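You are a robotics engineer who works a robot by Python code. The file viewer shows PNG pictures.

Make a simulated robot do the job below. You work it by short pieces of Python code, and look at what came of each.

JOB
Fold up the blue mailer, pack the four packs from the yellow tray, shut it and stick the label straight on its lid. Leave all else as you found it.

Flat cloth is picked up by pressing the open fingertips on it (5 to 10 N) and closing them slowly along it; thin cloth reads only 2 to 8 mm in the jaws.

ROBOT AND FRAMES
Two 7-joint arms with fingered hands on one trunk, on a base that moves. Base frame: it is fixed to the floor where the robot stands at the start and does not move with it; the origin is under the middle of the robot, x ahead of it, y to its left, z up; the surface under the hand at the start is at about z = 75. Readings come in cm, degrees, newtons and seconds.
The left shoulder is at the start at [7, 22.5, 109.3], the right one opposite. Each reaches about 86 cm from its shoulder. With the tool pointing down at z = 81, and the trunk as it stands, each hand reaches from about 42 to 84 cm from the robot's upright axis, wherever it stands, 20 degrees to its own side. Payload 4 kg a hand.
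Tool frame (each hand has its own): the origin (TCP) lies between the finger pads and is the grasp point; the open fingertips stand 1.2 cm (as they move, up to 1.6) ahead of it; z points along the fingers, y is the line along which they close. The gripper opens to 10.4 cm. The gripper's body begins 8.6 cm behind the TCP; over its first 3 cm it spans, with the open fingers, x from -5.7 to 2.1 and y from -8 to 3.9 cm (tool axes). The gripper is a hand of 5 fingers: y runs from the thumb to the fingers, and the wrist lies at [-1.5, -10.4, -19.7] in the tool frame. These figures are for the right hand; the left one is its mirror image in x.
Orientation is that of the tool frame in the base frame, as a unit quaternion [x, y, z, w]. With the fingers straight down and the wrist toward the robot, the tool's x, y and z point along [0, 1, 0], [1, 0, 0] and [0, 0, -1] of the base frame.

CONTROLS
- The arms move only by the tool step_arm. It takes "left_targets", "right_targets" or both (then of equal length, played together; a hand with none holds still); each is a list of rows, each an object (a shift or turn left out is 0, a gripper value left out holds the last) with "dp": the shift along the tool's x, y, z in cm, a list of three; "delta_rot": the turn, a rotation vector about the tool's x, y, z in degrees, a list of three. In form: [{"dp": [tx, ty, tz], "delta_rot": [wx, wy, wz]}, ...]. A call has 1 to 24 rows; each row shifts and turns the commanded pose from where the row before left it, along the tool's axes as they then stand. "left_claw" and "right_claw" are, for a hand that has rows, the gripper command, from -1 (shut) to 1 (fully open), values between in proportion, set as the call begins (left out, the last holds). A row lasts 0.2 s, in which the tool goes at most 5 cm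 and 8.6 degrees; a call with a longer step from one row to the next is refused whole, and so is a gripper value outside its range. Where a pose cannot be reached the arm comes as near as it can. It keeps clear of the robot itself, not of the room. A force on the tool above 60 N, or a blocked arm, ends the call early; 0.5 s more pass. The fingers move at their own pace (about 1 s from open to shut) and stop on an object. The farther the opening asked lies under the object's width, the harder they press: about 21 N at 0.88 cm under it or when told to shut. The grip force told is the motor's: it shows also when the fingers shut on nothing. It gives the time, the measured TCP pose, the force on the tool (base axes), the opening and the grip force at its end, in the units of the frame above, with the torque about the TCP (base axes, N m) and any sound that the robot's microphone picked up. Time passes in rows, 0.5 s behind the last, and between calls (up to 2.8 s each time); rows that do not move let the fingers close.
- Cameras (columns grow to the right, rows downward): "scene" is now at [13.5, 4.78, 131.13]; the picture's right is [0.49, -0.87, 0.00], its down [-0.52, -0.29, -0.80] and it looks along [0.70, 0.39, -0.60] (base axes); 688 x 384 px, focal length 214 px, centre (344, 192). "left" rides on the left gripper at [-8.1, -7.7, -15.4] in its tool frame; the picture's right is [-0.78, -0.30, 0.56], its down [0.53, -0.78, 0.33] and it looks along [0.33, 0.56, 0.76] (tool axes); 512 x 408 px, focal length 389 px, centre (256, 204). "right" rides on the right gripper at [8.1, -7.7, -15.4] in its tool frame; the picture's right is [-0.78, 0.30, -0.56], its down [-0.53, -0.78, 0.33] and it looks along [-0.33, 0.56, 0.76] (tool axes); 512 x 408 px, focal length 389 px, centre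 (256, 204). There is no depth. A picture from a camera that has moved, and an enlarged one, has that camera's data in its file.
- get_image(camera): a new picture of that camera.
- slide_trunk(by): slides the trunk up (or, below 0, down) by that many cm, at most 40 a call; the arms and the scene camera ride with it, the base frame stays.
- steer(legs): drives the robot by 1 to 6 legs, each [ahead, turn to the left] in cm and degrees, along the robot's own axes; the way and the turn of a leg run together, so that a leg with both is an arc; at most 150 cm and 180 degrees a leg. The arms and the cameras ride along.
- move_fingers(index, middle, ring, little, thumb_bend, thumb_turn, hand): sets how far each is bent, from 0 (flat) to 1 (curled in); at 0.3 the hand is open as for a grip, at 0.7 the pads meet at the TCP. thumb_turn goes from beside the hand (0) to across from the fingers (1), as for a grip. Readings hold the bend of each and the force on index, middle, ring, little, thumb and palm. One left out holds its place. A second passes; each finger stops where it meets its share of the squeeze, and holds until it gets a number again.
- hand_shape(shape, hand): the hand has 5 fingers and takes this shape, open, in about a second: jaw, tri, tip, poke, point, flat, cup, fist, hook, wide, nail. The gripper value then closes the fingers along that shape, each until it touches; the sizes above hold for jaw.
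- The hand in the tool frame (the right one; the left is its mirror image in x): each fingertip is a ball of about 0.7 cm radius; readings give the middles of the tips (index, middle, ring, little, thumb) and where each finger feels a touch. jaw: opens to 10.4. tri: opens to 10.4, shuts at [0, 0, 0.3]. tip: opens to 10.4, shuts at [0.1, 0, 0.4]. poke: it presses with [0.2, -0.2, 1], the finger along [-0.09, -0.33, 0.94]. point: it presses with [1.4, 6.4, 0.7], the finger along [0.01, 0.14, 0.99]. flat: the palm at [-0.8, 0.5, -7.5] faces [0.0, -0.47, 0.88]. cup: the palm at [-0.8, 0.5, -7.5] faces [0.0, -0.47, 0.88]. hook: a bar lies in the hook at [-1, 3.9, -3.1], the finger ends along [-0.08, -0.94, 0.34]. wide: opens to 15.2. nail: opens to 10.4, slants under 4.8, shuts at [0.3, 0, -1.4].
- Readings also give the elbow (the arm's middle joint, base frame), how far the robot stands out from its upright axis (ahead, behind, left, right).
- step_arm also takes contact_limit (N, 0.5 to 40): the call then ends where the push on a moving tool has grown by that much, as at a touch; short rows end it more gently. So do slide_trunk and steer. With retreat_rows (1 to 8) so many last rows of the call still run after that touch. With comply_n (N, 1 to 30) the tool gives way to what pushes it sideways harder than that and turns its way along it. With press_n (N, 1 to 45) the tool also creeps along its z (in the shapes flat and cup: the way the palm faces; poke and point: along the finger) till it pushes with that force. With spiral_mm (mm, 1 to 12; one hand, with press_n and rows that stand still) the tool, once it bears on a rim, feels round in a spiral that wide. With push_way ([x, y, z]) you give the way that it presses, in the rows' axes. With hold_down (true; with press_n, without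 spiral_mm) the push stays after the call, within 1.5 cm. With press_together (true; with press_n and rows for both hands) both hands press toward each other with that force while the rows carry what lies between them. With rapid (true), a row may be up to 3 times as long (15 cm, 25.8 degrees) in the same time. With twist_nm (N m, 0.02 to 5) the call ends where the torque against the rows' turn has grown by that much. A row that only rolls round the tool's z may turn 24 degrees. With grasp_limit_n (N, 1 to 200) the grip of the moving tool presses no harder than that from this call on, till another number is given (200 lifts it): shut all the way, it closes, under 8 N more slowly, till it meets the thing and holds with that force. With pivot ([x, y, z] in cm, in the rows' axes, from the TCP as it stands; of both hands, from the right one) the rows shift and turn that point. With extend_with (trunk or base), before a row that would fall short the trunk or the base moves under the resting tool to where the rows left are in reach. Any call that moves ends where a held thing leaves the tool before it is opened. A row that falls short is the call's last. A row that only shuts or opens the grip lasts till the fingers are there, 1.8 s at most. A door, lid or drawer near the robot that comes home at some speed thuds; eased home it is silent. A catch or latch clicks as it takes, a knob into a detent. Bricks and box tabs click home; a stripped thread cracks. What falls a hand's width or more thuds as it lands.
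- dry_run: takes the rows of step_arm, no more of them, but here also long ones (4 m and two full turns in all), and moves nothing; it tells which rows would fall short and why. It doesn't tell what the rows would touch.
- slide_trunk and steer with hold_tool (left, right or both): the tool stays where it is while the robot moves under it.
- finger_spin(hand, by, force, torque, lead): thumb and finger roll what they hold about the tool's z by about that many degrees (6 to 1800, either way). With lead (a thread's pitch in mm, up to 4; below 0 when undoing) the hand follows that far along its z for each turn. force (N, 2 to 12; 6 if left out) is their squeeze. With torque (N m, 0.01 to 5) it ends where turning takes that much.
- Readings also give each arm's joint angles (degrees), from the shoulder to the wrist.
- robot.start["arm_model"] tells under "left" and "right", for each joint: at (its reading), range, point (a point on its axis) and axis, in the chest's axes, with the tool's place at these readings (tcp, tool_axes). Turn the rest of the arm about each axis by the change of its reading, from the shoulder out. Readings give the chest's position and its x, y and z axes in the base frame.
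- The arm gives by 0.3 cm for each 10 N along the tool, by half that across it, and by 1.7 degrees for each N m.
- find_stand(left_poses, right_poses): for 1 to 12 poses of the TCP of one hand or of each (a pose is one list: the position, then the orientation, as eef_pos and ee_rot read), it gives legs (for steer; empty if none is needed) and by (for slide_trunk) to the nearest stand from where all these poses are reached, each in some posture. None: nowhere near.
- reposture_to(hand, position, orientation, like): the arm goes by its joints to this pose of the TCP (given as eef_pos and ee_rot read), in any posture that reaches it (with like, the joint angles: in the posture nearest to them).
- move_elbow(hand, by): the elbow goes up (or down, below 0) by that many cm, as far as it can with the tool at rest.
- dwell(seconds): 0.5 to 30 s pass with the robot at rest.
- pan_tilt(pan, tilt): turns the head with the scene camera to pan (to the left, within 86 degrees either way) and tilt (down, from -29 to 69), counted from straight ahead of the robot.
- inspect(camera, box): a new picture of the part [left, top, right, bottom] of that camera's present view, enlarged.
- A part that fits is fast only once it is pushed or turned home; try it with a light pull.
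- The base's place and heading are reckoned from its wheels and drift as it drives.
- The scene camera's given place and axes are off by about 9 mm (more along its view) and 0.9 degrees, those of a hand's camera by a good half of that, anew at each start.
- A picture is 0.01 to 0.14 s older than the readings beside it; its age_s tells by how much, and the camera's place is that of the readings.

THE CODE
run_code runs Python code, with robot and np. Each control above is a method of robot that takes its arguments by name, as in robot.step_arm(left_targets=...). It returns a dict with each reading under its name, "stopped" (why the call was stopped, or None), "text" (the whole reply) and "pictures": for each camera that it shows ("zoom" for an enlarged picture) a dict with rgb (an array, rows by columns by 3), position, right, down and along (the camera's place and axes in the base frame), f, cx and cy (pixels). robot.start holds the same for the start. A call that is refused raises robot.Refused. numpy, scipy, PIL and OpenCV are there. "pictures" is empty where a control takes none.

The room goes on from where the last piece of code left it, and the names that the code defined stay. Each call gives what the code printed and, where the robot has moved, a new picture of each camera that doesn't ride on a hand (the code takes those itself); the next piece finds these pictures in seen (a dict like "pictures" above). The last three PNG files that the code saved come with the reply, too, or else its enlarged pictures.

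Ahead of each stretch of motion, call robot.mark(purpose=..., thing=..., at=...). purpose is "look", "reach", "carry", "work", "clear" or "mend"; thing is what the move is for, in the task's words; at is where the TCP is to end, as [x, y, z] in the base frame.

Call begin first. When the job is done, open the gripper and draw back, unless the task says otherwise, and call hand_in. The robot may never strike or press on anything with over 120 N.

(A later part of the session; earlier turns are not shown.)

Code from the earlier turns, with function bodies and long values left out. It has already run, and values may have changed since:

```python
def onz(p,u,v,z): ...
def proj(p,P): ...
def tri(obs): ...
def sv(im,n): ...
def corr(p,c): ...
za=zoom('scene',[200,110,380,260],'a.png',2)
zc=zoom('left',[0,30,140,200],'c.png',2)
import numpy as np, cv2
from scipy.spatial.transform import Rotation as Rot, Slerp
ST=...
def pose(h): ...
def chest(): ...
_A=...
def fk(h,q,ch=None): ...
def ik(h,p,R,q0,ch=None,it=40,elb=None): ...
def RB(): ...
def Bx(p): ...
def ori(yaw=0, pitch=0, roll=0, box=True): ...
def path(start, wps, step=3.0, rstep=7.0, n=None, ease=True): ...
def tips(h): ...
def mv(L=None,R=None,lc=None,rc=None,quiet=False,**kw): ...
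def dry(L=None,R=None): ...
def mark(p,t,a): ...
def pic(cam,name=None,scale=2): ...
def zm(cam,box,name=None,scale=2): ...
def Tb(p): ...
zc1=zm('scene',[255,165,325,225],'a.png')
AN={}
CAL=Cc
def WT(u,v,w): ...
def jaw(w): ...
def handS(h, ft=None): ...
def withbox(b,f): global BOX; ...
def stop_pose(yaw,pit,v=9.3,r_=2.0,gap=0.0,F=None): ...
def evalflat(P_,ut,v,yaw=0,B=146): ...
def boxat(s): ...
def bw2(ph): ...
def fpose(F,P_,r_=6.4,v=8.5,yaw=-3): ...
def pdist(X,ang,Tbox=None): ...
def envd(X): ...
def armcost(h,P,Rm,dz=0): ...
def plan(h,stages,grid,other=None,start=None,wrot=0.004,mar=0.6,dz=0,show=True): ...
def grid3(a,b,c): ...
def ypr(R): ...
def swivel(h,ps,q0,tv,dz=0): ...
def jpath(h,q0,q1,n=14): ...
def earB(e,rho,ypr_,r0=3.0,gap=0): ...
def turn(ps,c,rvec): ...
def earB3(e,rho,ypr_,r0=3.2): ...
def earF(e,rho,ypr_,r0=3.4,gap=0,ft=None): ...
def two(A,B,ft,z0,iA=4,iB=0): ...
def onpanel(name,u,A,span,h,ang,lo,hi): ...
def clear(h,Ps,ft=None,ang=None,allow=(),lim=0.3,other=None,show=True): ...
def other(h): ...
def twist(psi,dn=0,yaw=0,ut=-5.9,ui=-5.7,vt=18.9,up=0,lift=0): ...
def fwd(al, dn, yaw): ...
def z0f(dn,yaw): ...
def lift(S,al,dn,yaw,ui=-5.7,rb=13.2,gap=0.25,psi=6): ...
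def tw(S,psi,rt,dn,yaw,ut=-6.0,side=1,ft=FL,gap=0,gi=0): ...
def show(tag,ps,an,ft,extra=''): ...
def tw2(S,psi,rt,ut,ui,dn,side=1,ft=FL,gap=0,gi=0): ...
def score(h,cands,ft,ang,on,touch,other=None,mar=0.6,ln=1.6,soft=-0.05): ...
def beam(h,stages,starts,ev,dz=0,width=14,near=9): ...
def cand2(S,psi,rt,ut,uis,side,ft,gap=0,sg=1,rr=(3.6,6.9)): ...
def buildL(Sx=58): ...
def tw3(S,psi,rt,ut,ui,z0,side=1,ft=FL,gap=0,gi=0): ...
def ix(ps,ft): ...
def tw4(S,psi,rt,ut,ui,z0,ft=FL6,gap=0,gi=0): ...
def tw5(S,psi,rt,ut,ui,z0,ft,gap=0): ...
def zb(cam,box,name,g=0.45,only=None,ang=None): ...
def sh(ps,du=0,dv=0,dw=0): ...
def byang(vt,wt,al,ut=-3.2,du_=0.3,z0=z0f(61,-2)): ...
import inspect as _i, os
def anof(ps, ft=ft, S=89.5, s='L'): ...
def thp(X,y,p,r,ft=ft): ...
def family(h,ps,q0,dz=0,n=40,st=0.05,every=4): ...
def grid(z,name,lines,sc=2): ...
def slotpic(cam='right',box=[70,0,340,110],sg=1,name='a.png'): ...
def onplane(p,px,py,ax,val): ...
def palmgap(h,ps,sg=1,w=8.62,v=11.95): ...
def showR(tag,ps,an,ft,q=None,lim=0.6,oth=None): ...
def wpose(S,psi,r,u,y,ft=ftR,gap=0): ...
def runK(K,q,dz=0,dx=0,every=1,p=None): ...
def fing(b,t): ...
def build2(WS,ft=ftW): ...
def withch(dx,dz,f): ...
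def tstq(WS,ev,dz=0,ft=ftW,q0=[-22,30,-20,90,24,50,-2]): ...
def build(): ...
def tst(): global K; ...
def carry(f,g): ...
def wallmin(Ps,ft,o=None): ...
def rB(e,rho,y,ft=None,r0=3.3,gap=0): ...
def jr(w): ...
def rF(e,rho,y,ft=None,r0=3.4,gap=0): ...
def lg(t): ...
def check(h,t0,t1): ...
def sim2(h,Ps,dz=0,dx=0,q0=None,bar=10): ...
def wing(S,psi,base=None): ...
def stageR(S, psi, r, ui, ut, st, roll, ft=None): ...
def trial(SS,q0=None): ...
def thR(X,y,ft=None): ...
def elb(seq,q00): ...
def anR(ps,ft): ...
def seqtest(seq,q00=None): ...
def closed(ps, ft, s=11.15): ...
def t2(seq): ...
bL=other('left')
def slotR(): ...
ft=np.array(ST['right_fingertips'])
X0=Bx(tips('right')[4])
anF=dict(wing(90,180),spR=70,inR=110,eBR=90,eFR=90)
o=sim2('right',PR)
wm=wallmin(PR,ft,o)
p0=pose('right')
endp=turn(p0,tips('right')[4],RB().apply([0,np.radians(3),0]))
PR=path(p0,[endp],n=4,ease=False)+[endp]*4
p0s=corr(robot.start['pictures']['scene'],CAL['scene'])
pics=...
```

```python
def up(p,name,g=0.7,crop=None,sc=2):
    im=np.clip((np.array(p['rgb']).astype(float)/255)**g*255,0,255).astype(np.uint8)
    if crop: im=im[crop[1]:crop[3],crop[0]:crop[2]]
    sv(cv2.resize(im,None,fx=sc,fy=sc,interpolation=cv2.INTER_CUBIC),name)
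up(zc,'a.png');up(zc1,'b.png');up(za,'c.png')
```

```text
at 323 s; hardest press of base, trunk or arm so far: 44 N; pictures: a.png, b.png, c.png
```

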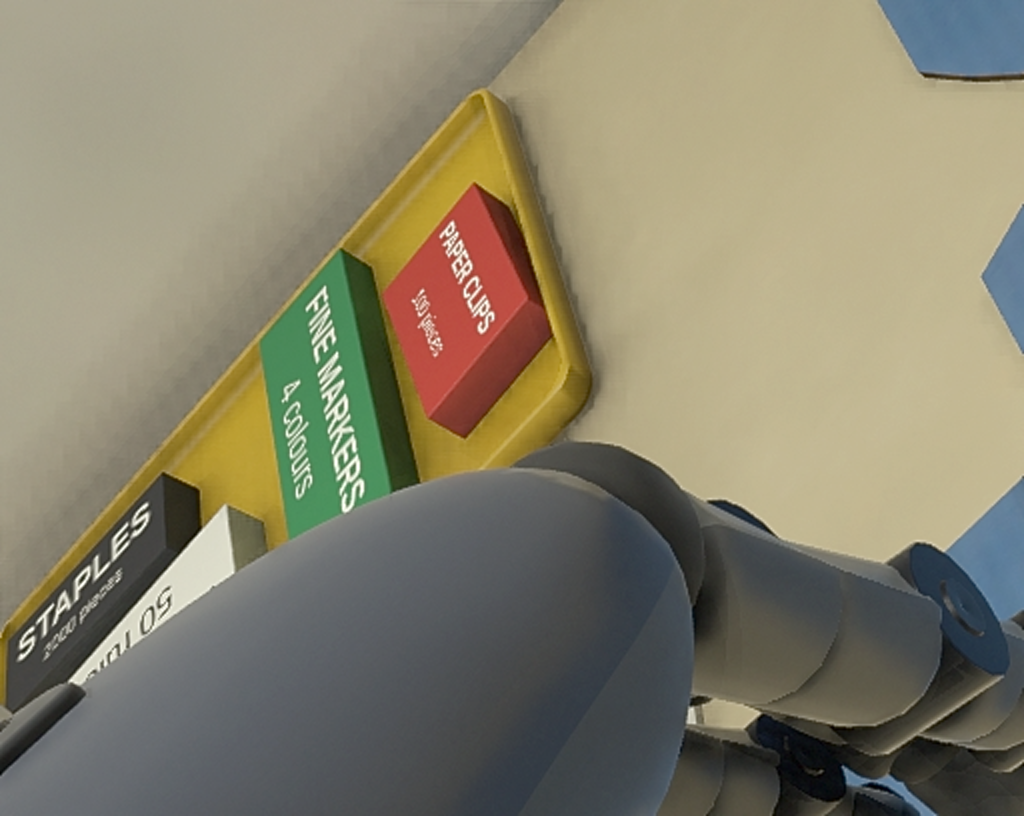

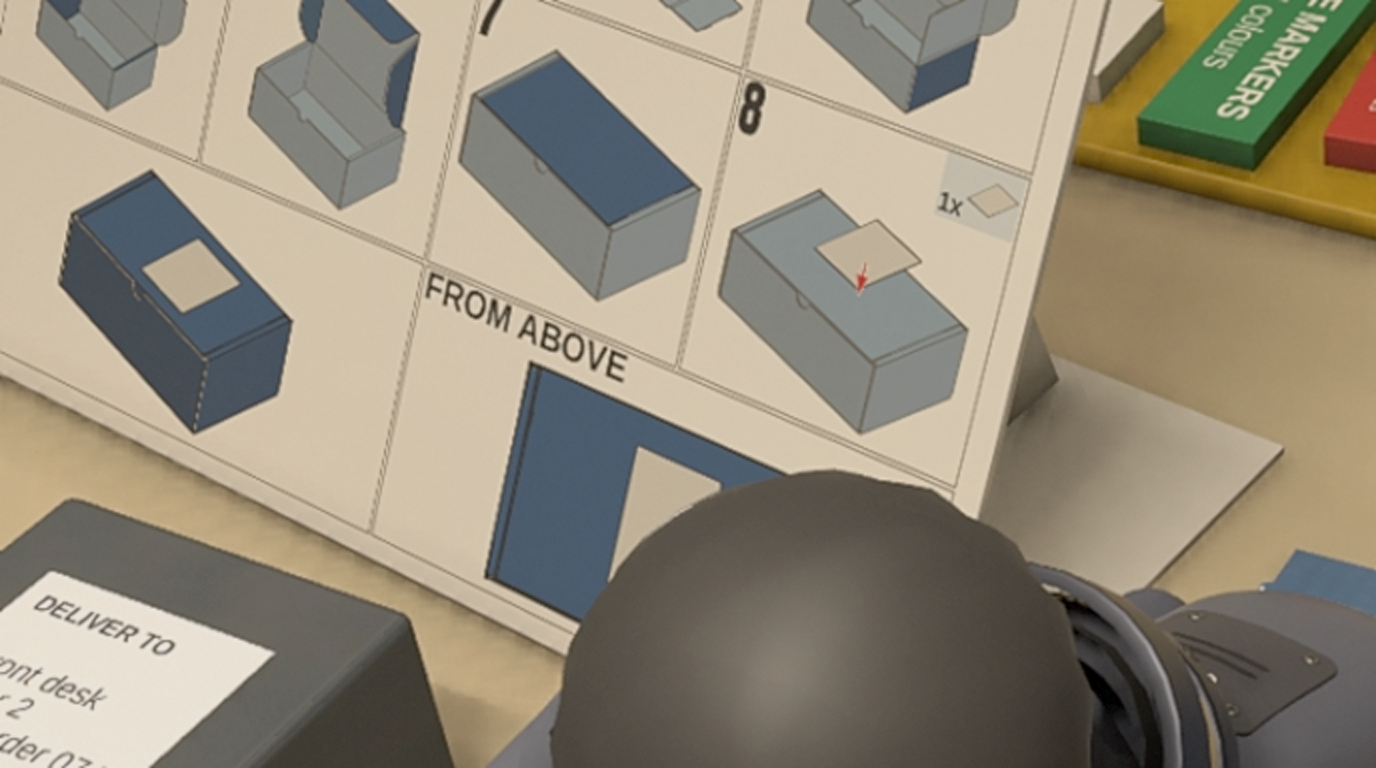

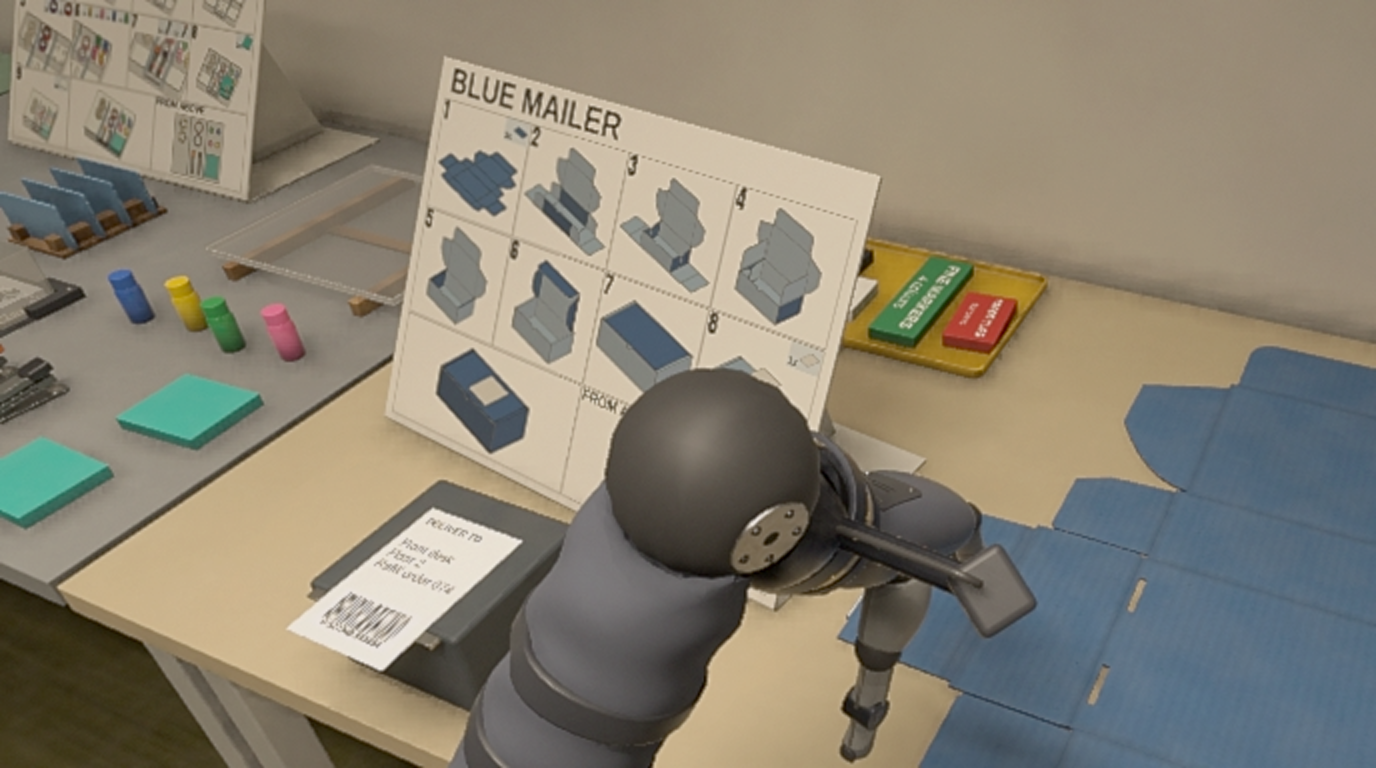

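```python
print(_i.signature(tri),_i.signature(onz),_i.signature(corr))
def ray(p,px,py):
    d=p['along']+p['right']*(px/2-p['cx'])/p['f']+p['down']*(py/2-p['cy'])/p['f'];return np.array(p['position'],float),d/np.linalg.norm(d)
def tri2(*obs):
    A=np.zeros((3,3));b=np.zeros(3);rs=[ray(*o) for o in obs]
    for o,d in rs: M=np.eye(3)-np.outer(d,d);A+=M;b+=M@o
    X=np.linalg.solve(A,b);return X,max(np.linalg.norm(np.cross(X-o,d)) for o,d in rs)
def onw(p,px,py,w):
    o,d=ray(p,px,py);z=WT(0,0,w)[2];return Tb(o+d*(z-o[2])/d[2])
zcc=corr(zc,CAL['left']);zaa=corr(za,CAL['scene'])
for n,a_,b_ in(('tray FR',(482,92),(1046,277)),('tray NR',(585,375),(978,368)),('red FR',(475,183),(1017,299)),('red NR',(542,302),(992,341)),('red NL',(428,417),(943,333)),('red FL',(383,293),(970,293)),('green FR',(343,250),(972,264)),('green FL',(261,343),(930,257)),('white FR',(227,505),(877,279)),('black FR',(163,473),(872,250))):
    X,e=tri2((zcc,*a_),(zaa,*b_));print(n,Tb(X).round(1),round(e,2))
for n,xy,w_ in(('red NR bottom',(552,340),0.3),('red NL bottom',(466,437),0.3),('black FL',(0,627),2.5),('black NR',(165,540),2.5),('white edge',(70,682),2),('tray far rim',(0,625),1.4),('tray near',(480,470),1.2)): print(n,onw(zcc,*xy,w_).round(1))
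for n,xy,w_ in(('green NR',(917,339),2),('green NL',(869,331),2),('tray near left',(842,343),1.2),('tray NR bottom',(975,377),0),('card TR',(879,175),24.4),('card TL',(444,57),24.4),('foot',(924,461),0.1)): print(n,onw(zaa,*xy,w_).round(1))
```

```text
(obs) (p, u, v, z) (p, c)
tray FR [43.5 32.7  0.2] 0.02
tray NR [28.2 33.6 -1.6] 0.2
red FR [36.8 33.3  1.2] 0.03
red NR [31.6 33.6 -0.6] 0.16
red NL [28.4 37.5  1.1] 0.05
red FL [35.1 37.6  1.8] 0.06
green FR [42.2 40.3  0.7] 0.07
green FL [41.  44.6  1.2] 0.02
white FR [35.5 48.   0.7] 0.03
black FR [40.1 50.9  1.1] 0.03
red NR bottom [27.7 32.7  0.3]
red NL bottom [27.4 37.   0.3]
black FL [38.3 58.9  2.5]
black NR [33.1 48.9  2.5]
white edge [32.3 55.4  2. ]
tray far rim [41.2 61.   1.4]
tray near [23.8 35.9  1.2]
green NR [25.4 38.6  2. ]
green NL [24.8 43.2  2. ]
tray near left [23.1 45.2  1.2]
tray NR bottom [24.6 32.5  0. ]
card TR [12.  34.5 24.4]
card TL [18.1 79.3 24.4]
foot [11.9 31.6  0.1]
at 323 s; hardest press of base, trunk or arm so far: 44 N; pictures: none, as the robot has not moved
```

```python
RT=Rot.from_euler('z',5.6,degrees=True)
def oT(y=0,p=0,r=0): return RT*ori(y,p,r,box=False)
def PT(u,v,w,y=0,p=0,r=0): return (WT(u,v,w),oT(y,p,r))
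def pl(ps): return [round(float(x),3) for x in np.r_[ps[0],ps[1].as_quat()]]
for n,ps in(('red',PT(31,35,1.5)),('black',PT(36.5,54,1.5)),('far',PT(42,54,1.5)),('farther',PT(50,30,1.5)),('dragged',PT(20,10,1.5))):
    try: print(n,robot.find_stand(left_poses=[pl(ps)])['text'][:400])
    except Exception as e: print(n,e)
print(robot.start['text'][:1500])
up(zm('scene',[0,150,688,384]),'a.png',g=0.5)
```

```text
red legs: [[37.5, 0.0]]
by: 0.0
black legs: [[0.0, 11.3], [38.24, 0.0], [0.0, -26.3]]
by: 0.0
far legs: [[0.0, 21.8], [40.39, 0.0], [0.0, -51.8]]
by: 0.0
farther legs: [[0.0, 21.8], [40.39, 0.0], [0.0, -81.8]]
by: 0.0
dragged legs: [[30.0, 0.0]]
by: 0.0
clock: 0.0
left_eef_pos: [43.52, 24.04, 87.04]
left_ee_rot: [0.706, 0.708, 0.0, 0.0]
left_ft_force: [0.3, 0.2, -0.1]
left_moment: [-0.01, 0.03, 0.01]
left_gripper_width: 10.36
left_finger_force: 0.1
left_shape: jaw
left_bend: [0.3, 0.3, 0.3, 0.3, 0.3, 0.97]
left_finger forces: [0.0, 0.0, 0.0, 0.0, 0.0, 0.0]
left_fingertips: [[-0.52, 5.75, 0.27], [1.15, 5.96, 0.44], [2.83, 6.02, 0.03], [4.27, 5.69, -1.91], [-0.03, -5.89, 0.18]]
left_joint angles: [18.7, 25.0, -4.1, 138.8, 24.6, -114.9, 23.4]
left_elbow: [18.15, 36.17, 81.59]
right_eef_pos: [54.54, -11.82, 89.6]
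right_ee_rot: [0.707, 0.707, 0.0, 0.0]
right_ft_force: [-0.6, 0.3, -0.2]
right_moment: [0.02, 0.02, -0.01]
right_gripper_width: 10.37
right_finger_force: 0.1
right_shape: jaw
right_bend: [0.3, 0.3, 0.3, 0.3, 0.3, 0.97]
right_finger forces: [0.0, 0.0, 0.0, 0.0, 0.0, 0.1]
right_fingertips: [[0.66, 5.85, 0.33], [-1.03, 5.86, 0.39], [-2.91, 5.97, 0.03], [-4.36, 5.73, -1.92], [-0.02, -5.83, 0.18]]
right_joint angles: [36.6, -1.4, -16.1, 114.1, -1.7, -114.0, 15.4]
right_elbow: [28.06, -21.1, 84.4]
trunk travel left (down, up): [-58.8, 35.2]
robot x, y, heading: [0.09, -0.16, -0.1]
stands out: [62.2, 27.0, 43.2, 30.8]
chest position: [-0.0, 0.02, 109.28]
chest axes: [[1.0, 0.0, -0.0001], [0.0, 1.0, -0.0001], [0.0001, 0.0001, 1.0]]
head pan, tilt: [29.3, 36.9]
at 323 s; hardest press of base, trunk or arm so far: 44 N; pictures: scene, a.png
```

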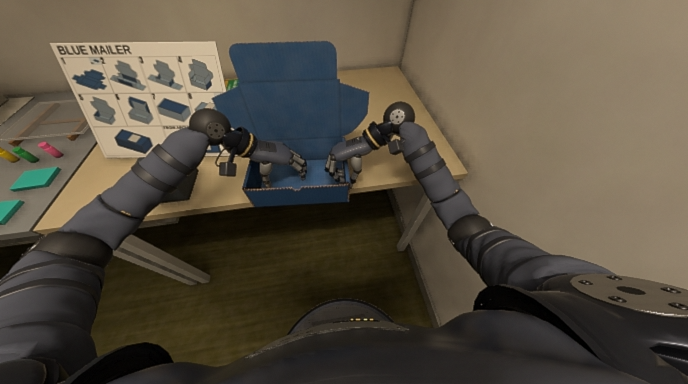

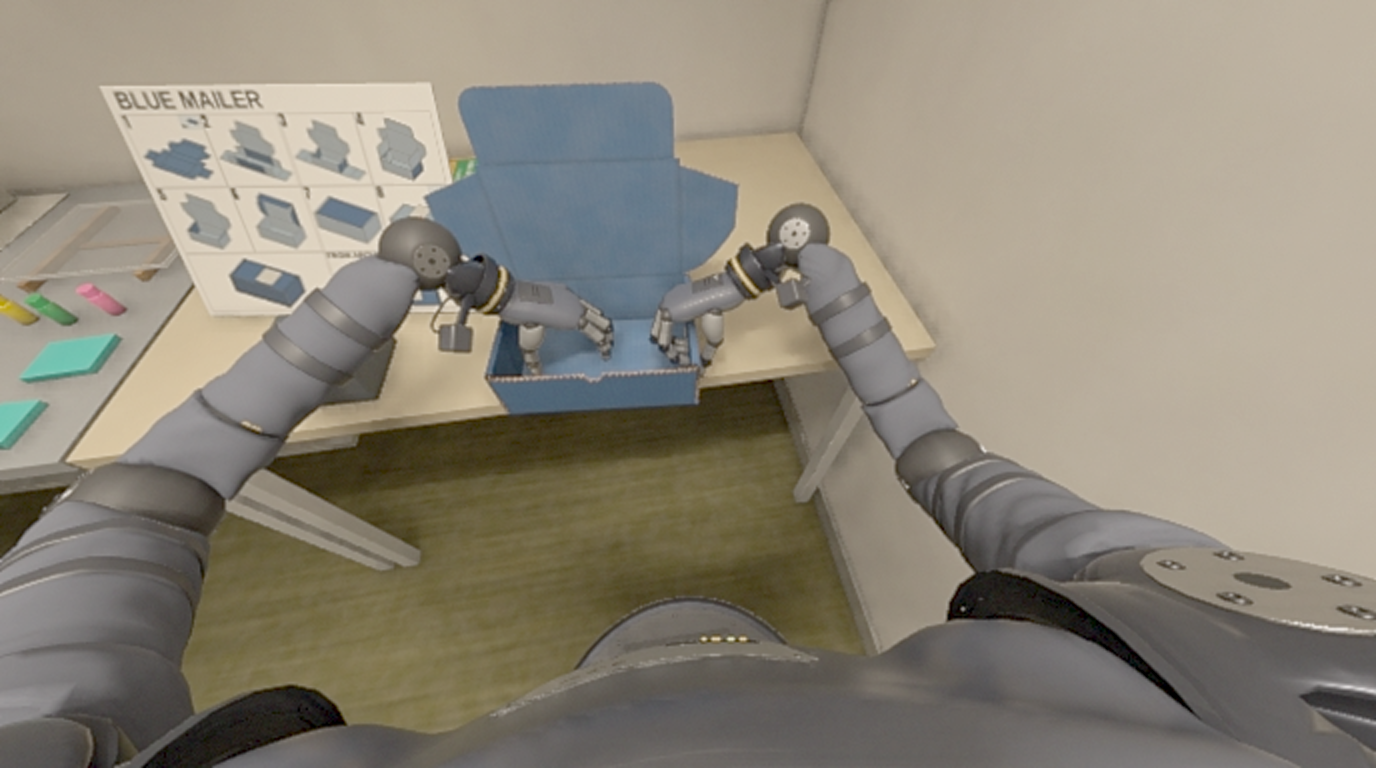

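```python
import inspect as _i
a=pic('scene','a.png'); b=pic('left','b.png'); c=pic('right','c.png')
print(ST['text'])
print(FK:=None)
```

```text
clock: 322.9
left_eef_pos: [38.57, 25.15, 76.29]
left_ee_rot: [0.991, 0.13, 0.008, 0.0]
left_ft_force: [3.7, -3.0, 23.4]
left_mean force: [3.1, -1.35, 20.59]
left_still pressing with: 22
left_moment: [0.01, -0.07, 0.12]
left_gripper_width: 8.01
left_finger_force: 0.5
left_shape: jaw
left_bend: [0.39, 0.4, 0.39, 0.39, 0.39, 0.99]
left_finger forces: [2.9, 8.6, 0.0, 0.0, 11.1, 0.0]
left_fingertips: [[-0.56, 4.77, 0.42], [1.17, 4.63, 0.29], [2.81, 4.65, 0.09], [4.3, 4.95, -1.5], [0.08, -4.83, 0.31]]
left_touch: [[-0.89, 5.14, 0.97], [0.64, 4.69, 1.07], -, -, [-0.16, -5.33, 1.0]]
left_joint angles: [53.4, 39.1, -53.1, 100.6, 82.5, -73.0, -31.5]
left_elbow: [14.53, 55.27, 88.36]
right_eef_pos: [36.59, 10.15, 76.85]
right_ee_rot: [0.035, 0.985, 0.104, -0.13]
right_ft_force: [-4.6, 2.7, 34.9]
right_mean force: [-5.0, 1.56, 33.35]
right_moment: [-1.09, -0.77, 0.33]
right_gripper_width: 1.27
right_finger_force: 25.1
right_shape: fingers
right_bend: [0.78, 0.8, 0.78, 0.55, 0.56, 0.99]
right_finger forces: [6.4, 8.4, 6.1, 0.0, 19.6, 9.8]
right_fingertips: [[0.52, -0.84, -1.12], [-0.99, -0.36, -1.77], [-2.62, -0.48, -1.7], [-4.33, 2.93, -1.21], [0.22, -3.11, 0.35]]
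right_touch: [[0.48, -1.29, -1.27], [-1.27, -1.23, -1.47], [-2.8, -1.12, -1.43], -, [0.26, -2.69, 0.45]]
right_joint angles: [35.6, 18.3, -24.0, 95.5, 78.4, -93.3, -32.9]
right_elbow: [18.78, -18.56, 78.87]
right joints allow a turn about the tool's z of: [190.0, -140.0]
trunk travel left (down, up): [-52.9, 41.1]
robot x, y, heading: [-10.85, 10.85, 5.1]
stands out: [56.9, 27.0, 50.1, 39.3]
chest position: [-11.36, 10.85, 103.5]
chest axes: [[0.9964, 0.0848, 0.0057], [-0.0848, 0.9964, -0.0002], [-0.0057, -0.0003, 1.0]]
head pan, tilt: [-8.0, 53.9]
heard: click, click
hardest press of base, trunk or arm so far: 44 N
stops so far: 1
None
at 323 s; hardest press of base, trunk or arm so far: 44 N; pictures: a.png, b.png, c.png
```

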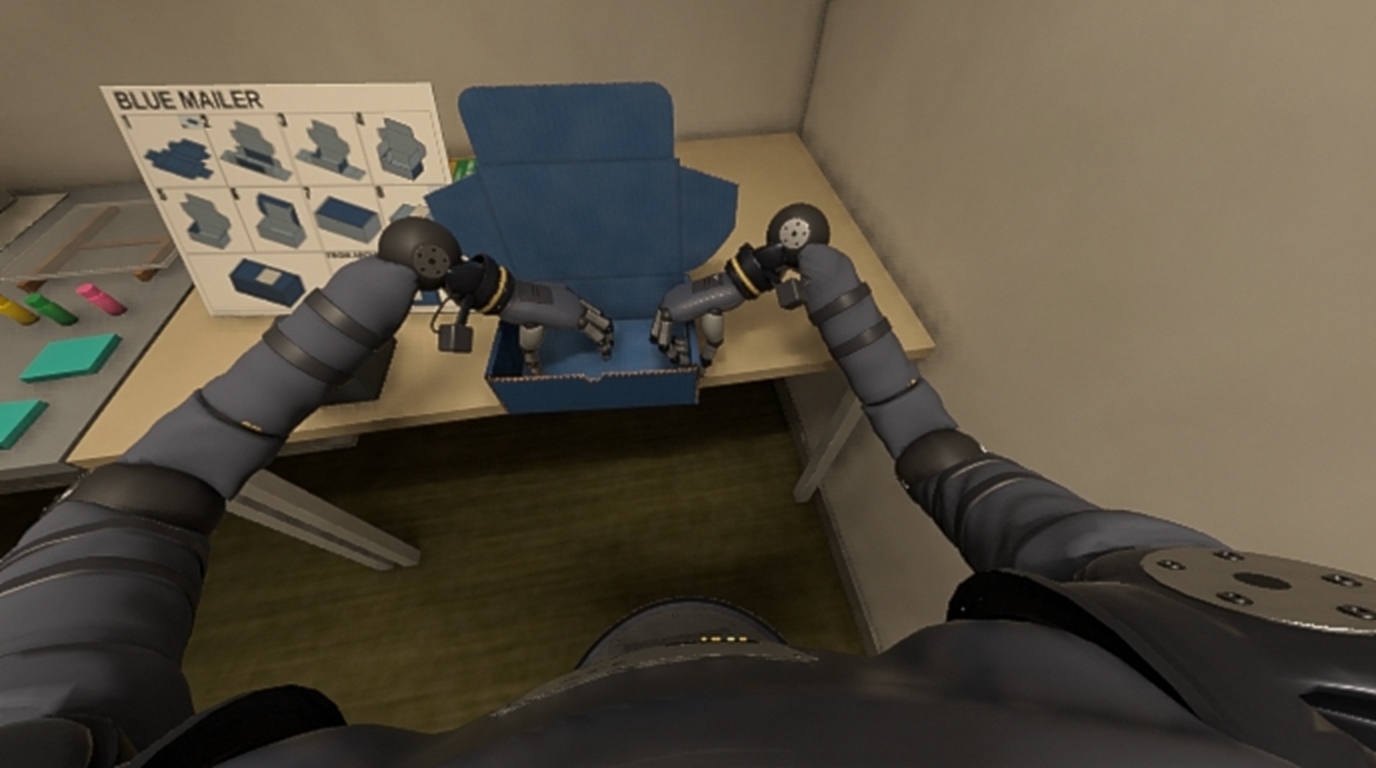

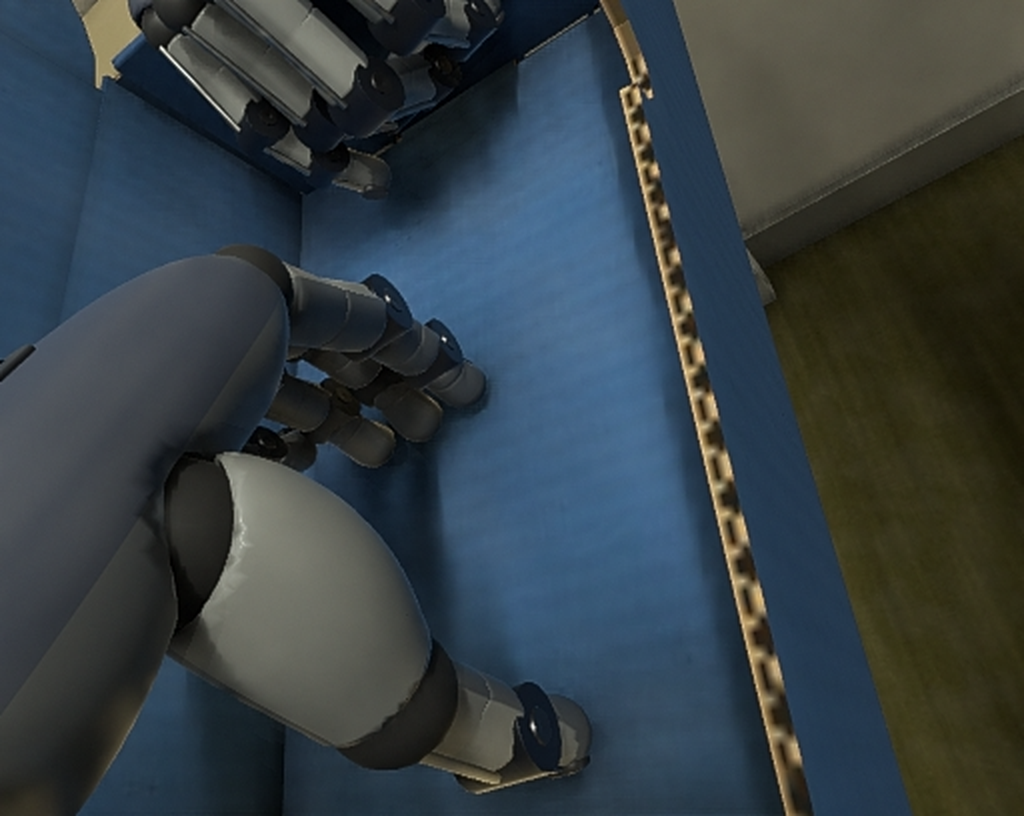

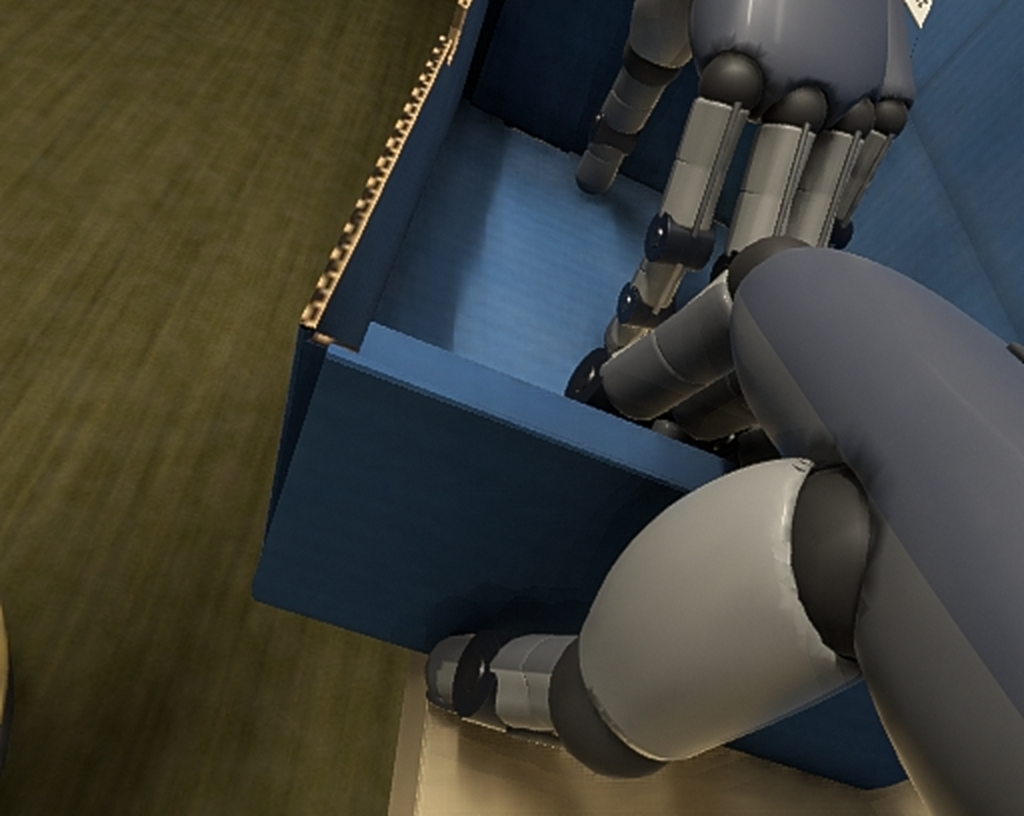

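```python
up(zc,'a.png'); up(zcc,'b.png'); up(za,'c.png')
for n in ['zc','zcc','za','zaa','zc1']:
    p=globals()[n]; print(n,Tb(p['position']).round(1),p['f'],p['rgb'].shape)
```

```text
zc [-24.2  11.2  27.7] 932.9 (408, 512, 3)
zcc [-24.9  10.9  27.6] 932.9 (408, 512, 3)
za [-47.6   2.2  56.2] 547.9 (384, 688, 3)
zaa [-49.5   1.1  56.5] 547.9 (384, 688, 3)
zc1 [-48.8   1.5  57. ] 1369.7 (384, 688, 3)
at 323 s; hardest press of base, trunk or arm so far: 44 N; pictures: a.png, b.png, c.png
```

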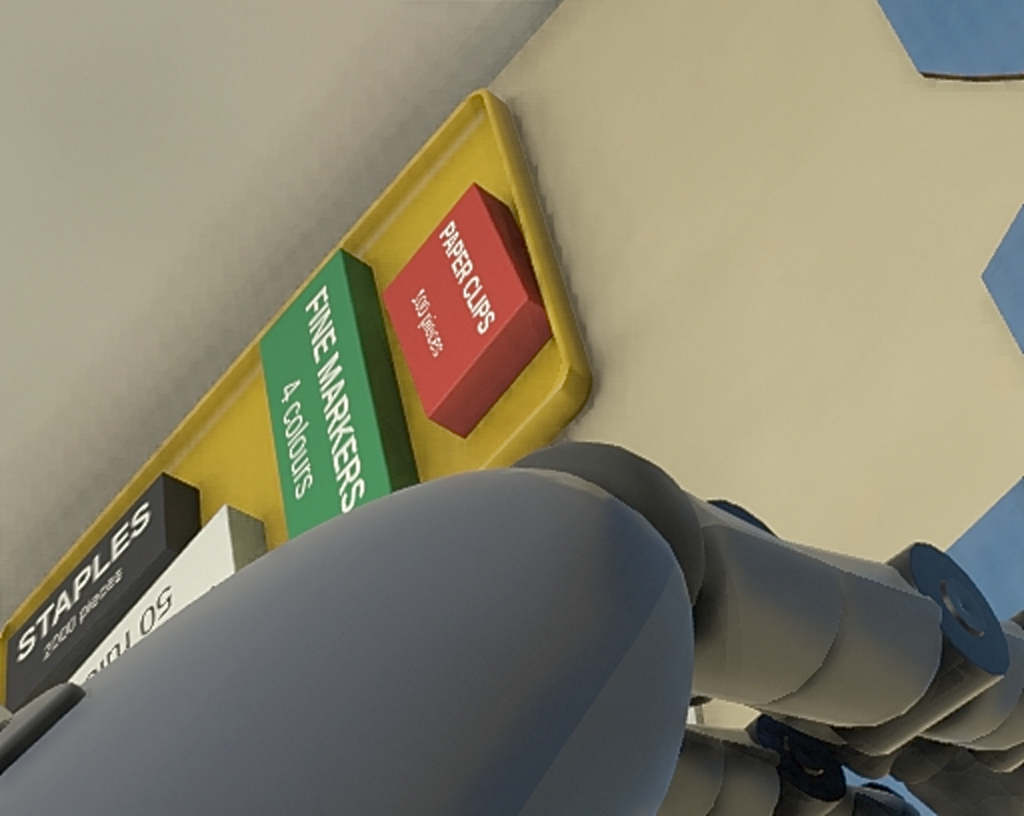

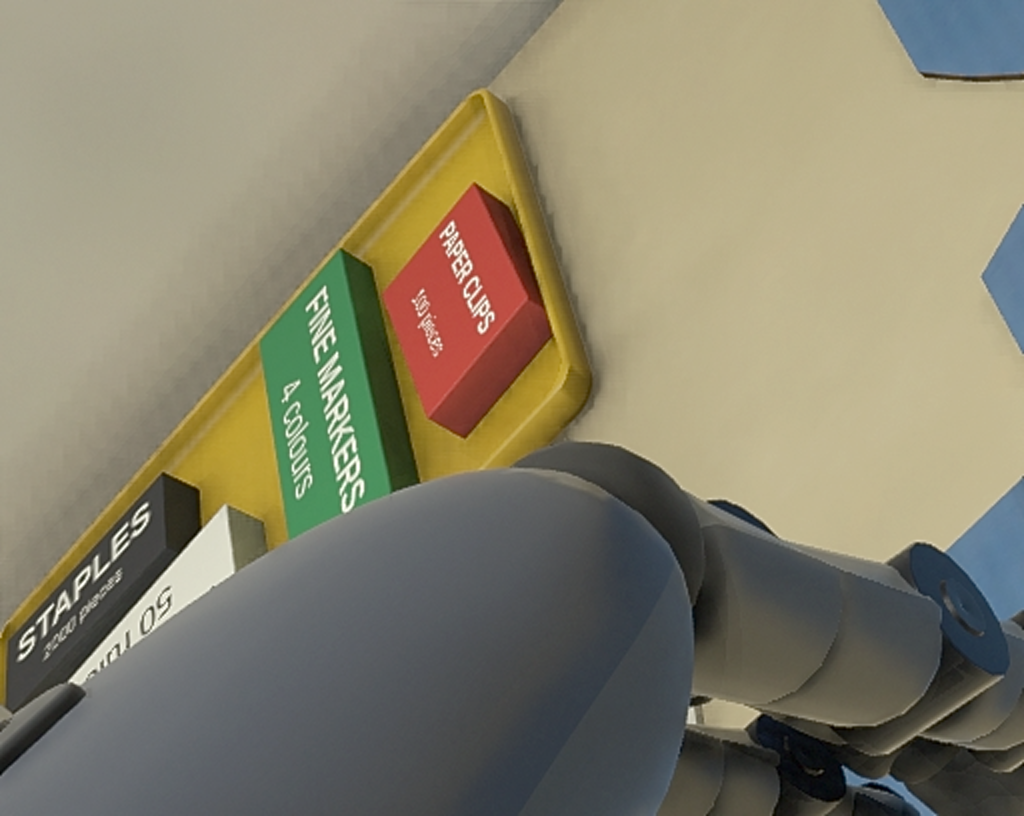

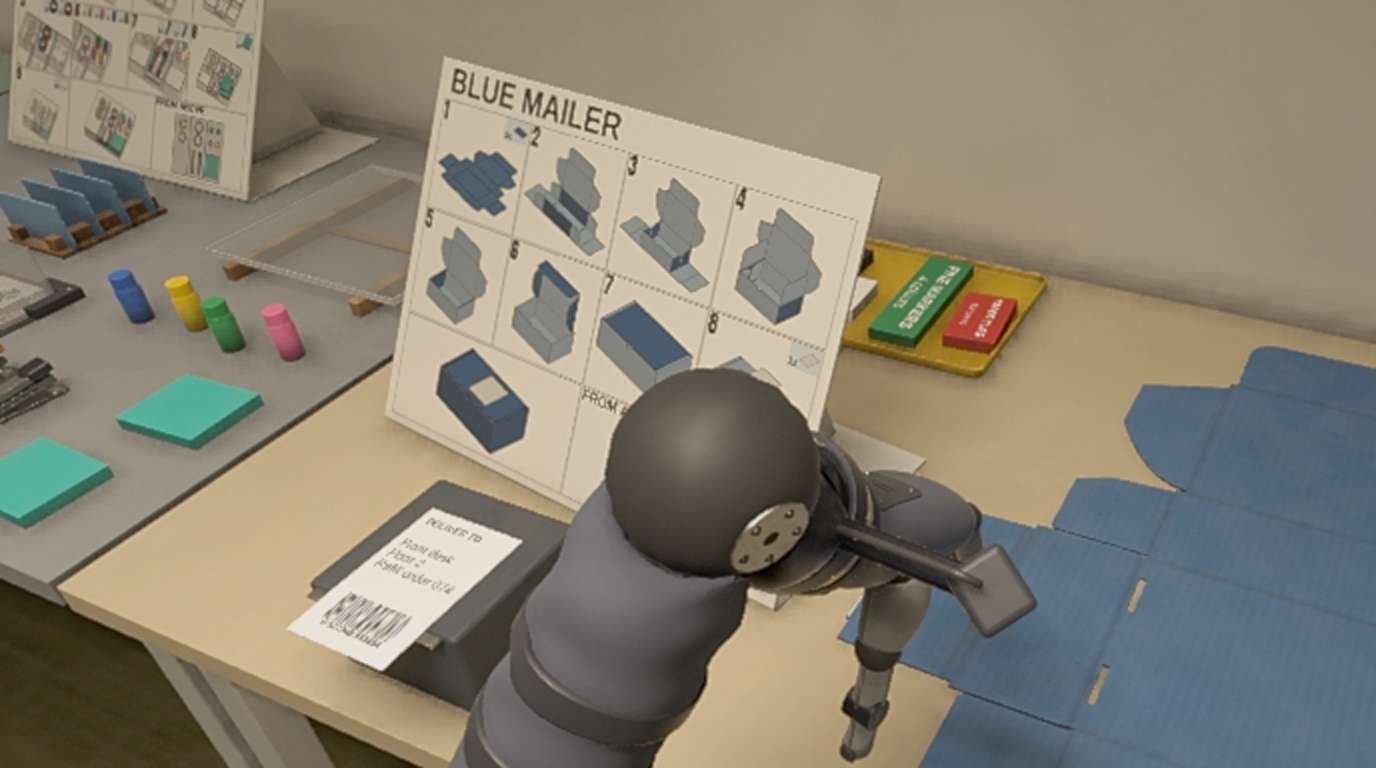

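```python
hs=handS('left',jaw(8))
print(type(hs),len(hs))
try:
    for x in hs: print(np.array(x).shape)
except Exception as e: print(e)
print(np.c_[hs[0],hs[1]].round(1)[::3], hs[2][::3] if len(hs)>2 else '')
print(chest(), RT.as_euler('xyz',degrees=True))
print(jaw(8), jaw(4))
for y,p,r in [(0,0,0),(0,20,0),(0,0,20),(-90,0,0),(-90,20,0)]:
    R=oT(y,p,r); print((y,p,r),'wrist',RT.inv().apply(R.apply([1.5,-10.4,-19.7])).round(1),'cam',RT.inv().apply(R.apply([-8.1,-7.7,-15.4])).round(1))
```

```text
<class 'tuple'> 3
(144, 3)
(144,)
(144,)
[[ -0.6   2.6  -7.7   1. ]
 [ -0.3   3.3  -5.9   0.9]
 [ -0.1   4.1  -4.2   0.9]
 [  0.1   4.4  -3.    0.8]
 [  0.3   4.7  -1.3   0.8]
 [  0.5   4.7  -0.4   0.7]
 [ -0.8   1.6  -8.2   1.4]
 [ -0.5  -1.1  -9.8   1.6]
 [ -0.3  -3.7 -11.4   1.7]
 [  1.    3.5  -7.7   0.9]
 [  0.6   4.2  -6.    0.9]
 [  0.1   5.   -4.4   0.9]
 [ -0.2   5.3  -3.3   0.8]
 [ -0.5   5.3  -1.8   0.8]
 [ -0.8   5.2  -0.8   0.7]
 [ -1.1   4.7   0.6   0.7]
 [  1.1   0.3  -9.6   1.5]
 [  1.   -2.7 -11.    1.7]
 [  2.8   2.9  -8.1   1. ]
 [  1.8   3.3  -6.6   0.9]
 [  0.8   3.6  -5.2   0.9]
 [  0.2   3.8  -4.2   0.8]
 [ -0.8   4.2  -2.8   0.8]
 [ -1.4   4.4  -1.9   0.7]
 [ -2.3   4.6  -0.7   0.7]
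 [  2.8   1.9  -8.6   1.4]
 [  2.5  -0.9 -10.    1.6]
 [  2.2  -3.7 -11.4   1.7]
 [  3.9   2.3  -7.9   0.9]
 [  2.5   2.7  -6.8   0.9]
 [  1.5   3.   -6.    0.8]
 [  0.4   3.3  -5.2   0.8]
 [ -0.4   3.6  -4.6   0.7]
 [ -1.5   3.9  -3.6   0.7]
 [ -2.7   4.3  -2.7   0.7]
 [ -3.9   4.6  -1.8   0.7]
 [  4.2   0.2  -9.4   1.5]
 [  3.6  -2.7 -10.9   1.7]
 [ -0.   -2.7  -8.2   1.4]
 [ -0.   -4.   -5.5   1.4]
 [ -0.   -4.5  -4.2   0.9]
 [ -0.   -5.   -2.6   0.9]
 [ -0.   -5.1  -1.6   0.8]
 [ -0.   -4.8  -0.1   0.8]
 [  1.5  -8.7 -17.3   3.6]
 [ -8.6  -8.5 -16.5   2.2]
 [ -2.7  -8.4 -16.7   1.1]
 [ -5.3  -8.6 -16.7   1.1]] ['index' 'index' 'index' 'index' 'index' 'index' 'palm' 'palm' 'palm' 'middle' 'middle' 'middle' 'middle' 'middle' 'middle' 'middle' 'palm' 'palm' 'ring'
 'ring' 'ring' 'ring' 'ring' 'ring' 'ring' 'palm' 'palm' 'palm' 'little' 'little' 'little' 'little' 'little' 'little' 'little' 'little' 'palm' 'palm' 'thenar'
 'thumb' 'thumb' 'thumb' 'thumb' 'thumb' 'wrist' 'cam' 'cam' 'cam']
(array([-11.36,  10.85, 103.5 ]), array([[ 1.  , -0.08, -0.01],
       [ 0.08,  1.  , -0.  ],
       [ 0.01, -0.  ,  1.  ]])) [0.  0.  5.6]
[[ 0.6   4.72  0.53]
 [-1.1   4.72  0.56]
 [-2.8   4.77  0.13]
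 [-4.3   4.72 -1.47]
 [ 0.   -4.72  0.41]] [[ 0.6   2.72  0.7 ]
 [-1.1   2.72  0.73]
 [-2.8   2.77  0.3 ]
 [-4.3   2.72 -1.3 ]
 [ 0.   -2.72  0.58]]
(0, 0, 0) wrist [-10.4   1.5  19.7] cam [-7.7 -8.1 15.4]
(0, 20, 0) wrist [-16.5   1.5  15. ] cam [-12.5  -8.1  11.8]
(0, 0, 20) wrist [-10.4  -5.3  19. ] cam [ -7.7 -12.9  11.7]
(-90, 0, 0) wrist [ 1.5 10.4 19.7] cam [-8.1  7.7 15.4]
(-90, 20, 0) wrist [ 1.5 16.5 15. ] cam [-8.1 12.5 11.8]
at 323 s; hardest press of base, trunk or arm so far: 44 N; pictures: none, as the robot has not moved
```

```python
def chT(u,v,hd,ws):
    Rz=Rot.from_euler('z',hd+5.6,degrees=True).as_matrix(); return (np.array(WT(u,v,ws))+Rz@[-0.3,0,0],Rz)
TO=np.array(WT(0,0,0));RTm=RT.as_matrix()
def TT(X): return (np.asarray(X,float)-TO)@RTm
CARD={'b':np.array([-7.2,0.]),'t':np.array([12.,24.4]),'v':(34.4,78.)}
def dcard(X):
    X=np.atleast_2d(X);a=CARD['b'];b=CARD['t'];P=X[:,[0,2]];t=np.clip((P-a)@(b-a)/((b-a)@(b-a)),0,1);d=np.linalg.norm(P-a-t[:,None]*(b-a),axis=1)
    dv=np.maximum(np.maximum(CARD['v'][0]-X[:,1],X[:,1]-CARD['v'][1]),0);return np.hypot(d,dv)
def armS(pts):
    t=np.linspace(0,1,10)[:,None];S,E,Wr=pts[1],pts[3],pts[5]
    return np.vstack([S+(E-S)*t,E+(Wr-E)*t]),np.r_[np.full(10,6.0),np.linspace(5.8,4.6,10)]
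def dtorso(X,ch):
    Y=(np.atleast_2d(X)-ch[0])@ch[1];rr=np.interp(Y[:,2],[-60,-35,-15,5,8],[10,12,15,15,10]);return np.hypot(np.hypot(Y[:,0],Y[:,1])-rr,0)*np.sign(np.hypot(Y[:,0],Y[:,1])-rr)
def fam(h,ps,ch,q0,n=60,st=0.06):
    lo,hi=_A[h]['rng'].T;q,e,er,pts=ik(h,ps[0],ps[1],q0,ch,it=80)
    if e>0.3 or er>2: return []
    out=[(q,pts)]
    for s in (1,-1):
        qq=q.copy();pv=None
        for k in range(n):
            t,Rt,pts,axs=fk(h,qq,ch);J=np.vstack([np.cross(axs,t-pts).T,20*axs.T]);nv=np.linalg.svd(J)[2][-1]
            if pv is None: nv=nv*s*np.sign(nv[2])
            elif nv@pv<0: nv=-nv
            pv=nv;q2=qq+np.degrees(nv*st)
            if (q2<lo+1).any() or (q2>hi-1).any(): break
            qq,e,er,pts=ik(h,ps[0],ps[1],q2,ch,it=3)
            if k%3==2: out.append((qq,pts))
    return out
def marg(h,q):
    lo,hi=_A[h]['rng'].T;return np.minimum(q-lo,hi-q).min()
KP={'red':PT(31,35,1.7,0,-8),'green':PT(32.5,41.5,1.4,-90,0),'whiteY':PT(29,52.5,1.7,-90,0),'white0':PT(29,52.5,1.7,0,-8),'black':PT(36.5,54,1.7,0,-8),'box0':PT(-20,15,1.7,-5,0),'box90':PT(-20,15,1.7,-95,0)}
qL=np.array(ST['left_joint angles'],float)
def stand(u,v,hd,ws,verbose=False):
    ch=chT(u,v,hd,ws);res={}
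    for k,ps in KP.items():
        best=None
        for q,pts in fam('left',ps,ch,np.array([50,50,-40,80,60,-60,0.]),n=30,st=0.08):
            X,r=armS(pts);c=(dcard(TT(X))-r).min();tt=(dtorso(X[10:],ch)-r[10:]).min();m=marg('left',q)
            s=min(c,8)+min(tt,5)+min(m,20)/4
            if best is None or s>best[0]: best=(s,c,tt,m,q,TT(pts[3]))
        res[k]=best
        if verbose: print('  ',k,None if best is None else ('card %.1f torso %.1f marg %.0f'%best[1:4],best[4].round(0),best[5].round(0)))
    return res
for st_ in [(-42,42,-45,52),(-42,35,-35,50),(-42,42,-45,45),(-40,30,-30,48)]:
    print(st_);stand(*st_,verbose=True)
```

```text
(-42, 42, -45, 52)
   red ('card 4.1 torso 33.7 marg 23', array([  74.,   49., -124.,   65.,   57.,  -37.,   94.]), array([11., 55., 45.]))
   green ('card 3.5 torso 31.6 marg 18', array([  50.,   49.,  -82.,   24.,  146.,  -56., -100.]), array([ 8., 57., 37.]))
   whiteY ('card 3.2 torso 33.4 marg 19', array([  32.,   65.,  -66.,   43.,  145.,  -53., -104.]), array([ 6., 68., 39.]))
   white0 ('card 2.4 torso 35.4 marg 29', array([  67.,   73., -118.,   79.,   43.,  -30.,   94.]), array([ 8., 68., 47.]))
   black ('card 6.5 torso 35.0 marg 24', array([  68.,   65., -123.,   57.,   76.,  -20.,   63.]), array([ 9., 64., 45.]))
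   box0 ('card 14.7 torso 10.0 marg 16', array([  61.,   -6., -122.,   91.,   41.,  -99.,  154.]), array([-5., 30., 35.]))
   box90 ('card 9.0 torso 10.5 marg 38', array([ 11.,  20., -59., 106.,  12., -58.,  13.]), array([-10.,  55.,  21.]))
(-42, 35, -35, 50)
   red ('card 3.4 torso 33.3 marg 21', array([  78.,   44., -126.,   66.,   60.,  -36.,   87.]), array([ 9., 54., 44.]))
   green ('card 1.2 torso 29.8 marg 8', array([  53.,   36.,  -36.,   10.,   96.,  -69., -103.]), array([ 6., 51., 35.]))
   whiteY ('card 1.8 torso 33.1 marg 18', array([  49.,   57.,  -83.,   32.,  146.,  -62., -108.]), array([ 4., 63., 38.]))
   white0 ('card 1.6 torso 35.4 marg 26', array([  73.,   68., -121.,   76.,   52.,  -28.,   78.]), array([ 4., 67., 45.]))
   black ('card 5.0 torso 34.6 marg 23', array([  72.,   58., -124.,   51.,   92.,  -21.,   42.]), array([ 6., 62., 43.]))
   box0 ('card 10.8 torso 1.9 marg 2', array([  21.,    5.,  -86.,  102.,  -14., -113.,  109.]), array([-13.,  43.,  19.]))
   box90 ('card 8.4 torso 8.7 marg 29', array([ 15.,  26., -70., 115.,  15., -58.,  15.]), array([-9., 55., 21.]))
(-42, 42, -45, 45)
   red ('card 3.6 torso 34.8 marg 25', array([  83.,   56., -122.,   77.,   58.,  -46.,   90.]), array([11., 58., 42.]))
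   green ('card 3.5 torso 34.5 marg 19', array([ 61.,  62., -93.,  47., 145., -50., -89.]), array([ 9., 63., 37.]))
   whiteY ('card 2.3 torso 34.9 marg 22', array([ 35.,  76., -66.,  58., 142., -52., -94.]), array([ 5., 71., 38.]))
   white0 ('card 1.7 torso 35.7 marg 20', array([  85.,   81., -127.,   90.,   49.,  -37.,   84.]), array([ 6., 72., 43.]))
   black ('card 5.1 torso 35.7 marg 27', array([  79.,   74., -120.,   69.,   71.,  -31.,   61.]), array([ 8., 68., 42.]))
   box0 ('card 15.2 torso -1.4 marg 5', array([   3.,   -9.,  -57.,  101.,  -42., -110.,   83.]), array([-24.,  47.,  13.]))
   box90 ('card 8.1 torso 7.7 marg 27', array([  3.,  12., -46., 117.,  11., -73.,   0.]), array([-15.,  55.,  13.]))
(-40, 30, -30, 48)
   red ('card 3.3 torso 33.9 marg 21', array([  81.,   47., -126.,   73.,   56.,  -38.,   86.]), array([ 9., 55., 43.]))
   green ('card 1.8 torso 31.8 marg 24', array([  59.,   45.,  -87.,   26.,  140.,  -63., -101.]), array([ 6., 54., 35.]))
   whiteY ('card 1.4 torso 33.6 marg 21', array([  53.,   59.,  -84.,   37.,  143.,  -64., -107.]), array([ 4., 62., 37.]))
   white0 ('card 1.2 torso 35.5 marg 26', array([  77.,   71., -121.,   80.,   54.,  -29.,   71.]), array([ 3., 67., 44.]))
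   black ('card 4.6 torso 34.9 marg 23', array([  76.,   60., -124.,   56.,   90.,  -23.,   39.]), array([ 6., 61., 43.]))
   box0 ('card 11.8 torso -3.6 marg 1', array([   8.,    7.,  -82.,  110.,  -29., -114.,   97.]), array([-18.,  45.,  15.]))
   box90 ('card 9.9 torso 5.2 marg 21', array([  5.,  27., -64., 123.,  13., -63.,   4.]), array([-13.,  56.,  18.]))
at 323 s; hardest press of base, trunk or arm so far: 44 N; pictures: none, as the robot has not moved
```

```python
z1=zm('scene',[40,30,240,142],'a.png')
print(Tb(z1['position']).round(1))
def sim3(h,Ps,ch,q0,bar=10):
    q=np.array(q0,float);lo,hi=_A[h]['rng'].T;out=[];sg=1 if h=='left' else -1
    def step(q,p,R):
        t,Rt,pts,axs=fk(h,q,ch);e=np.r_[p-t,20*Rot.from_matrix(R.as_matrix()@Rt.T).as_rotvec()];J=np.vstack([np.cross(axs,t-pts).T,20*axs.T])
        Ji=J.T@np.linalg.inv(J@J.T+(0.3 if q[3]>20 else 20)*np.eye(6));dq=Ji@e
        E=ch[1].T@(pts[3]-ch[0]);v=(17.5+bar)-E[1]*sg-max(E[0]-20,0)
        if v>0.05:
            nv=np.linalg.svd(J)[2][-1];Je=np.cross(axs,pts[3]-pts).T;Je[:,3:]=0;dv=(Je@nv)@ch[1][:,1]*sg
            if abs(dv)>1.5: dq=dq+nv*np.clip(v/dv,-.04,.04)
            else: v=0
        dq*=min(1,0.08/(abs(dq).max()+1e-9));return np.clip(q+np.degrees(dq),lo,hi),np.linalg.norm(e),pts,v
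    for p,R in Ps:
        for k in range(25):
            q,e,pts,v=step(q,p,R)
            if e<0.05 and v<0.2: break
        out.append((q,e,0,pts))
    return out
```

```text
[-60.9   9.6  48.7]
at 323 s; hardest press of base, trunk or arm so far: 44 N; pictures: a.png
```

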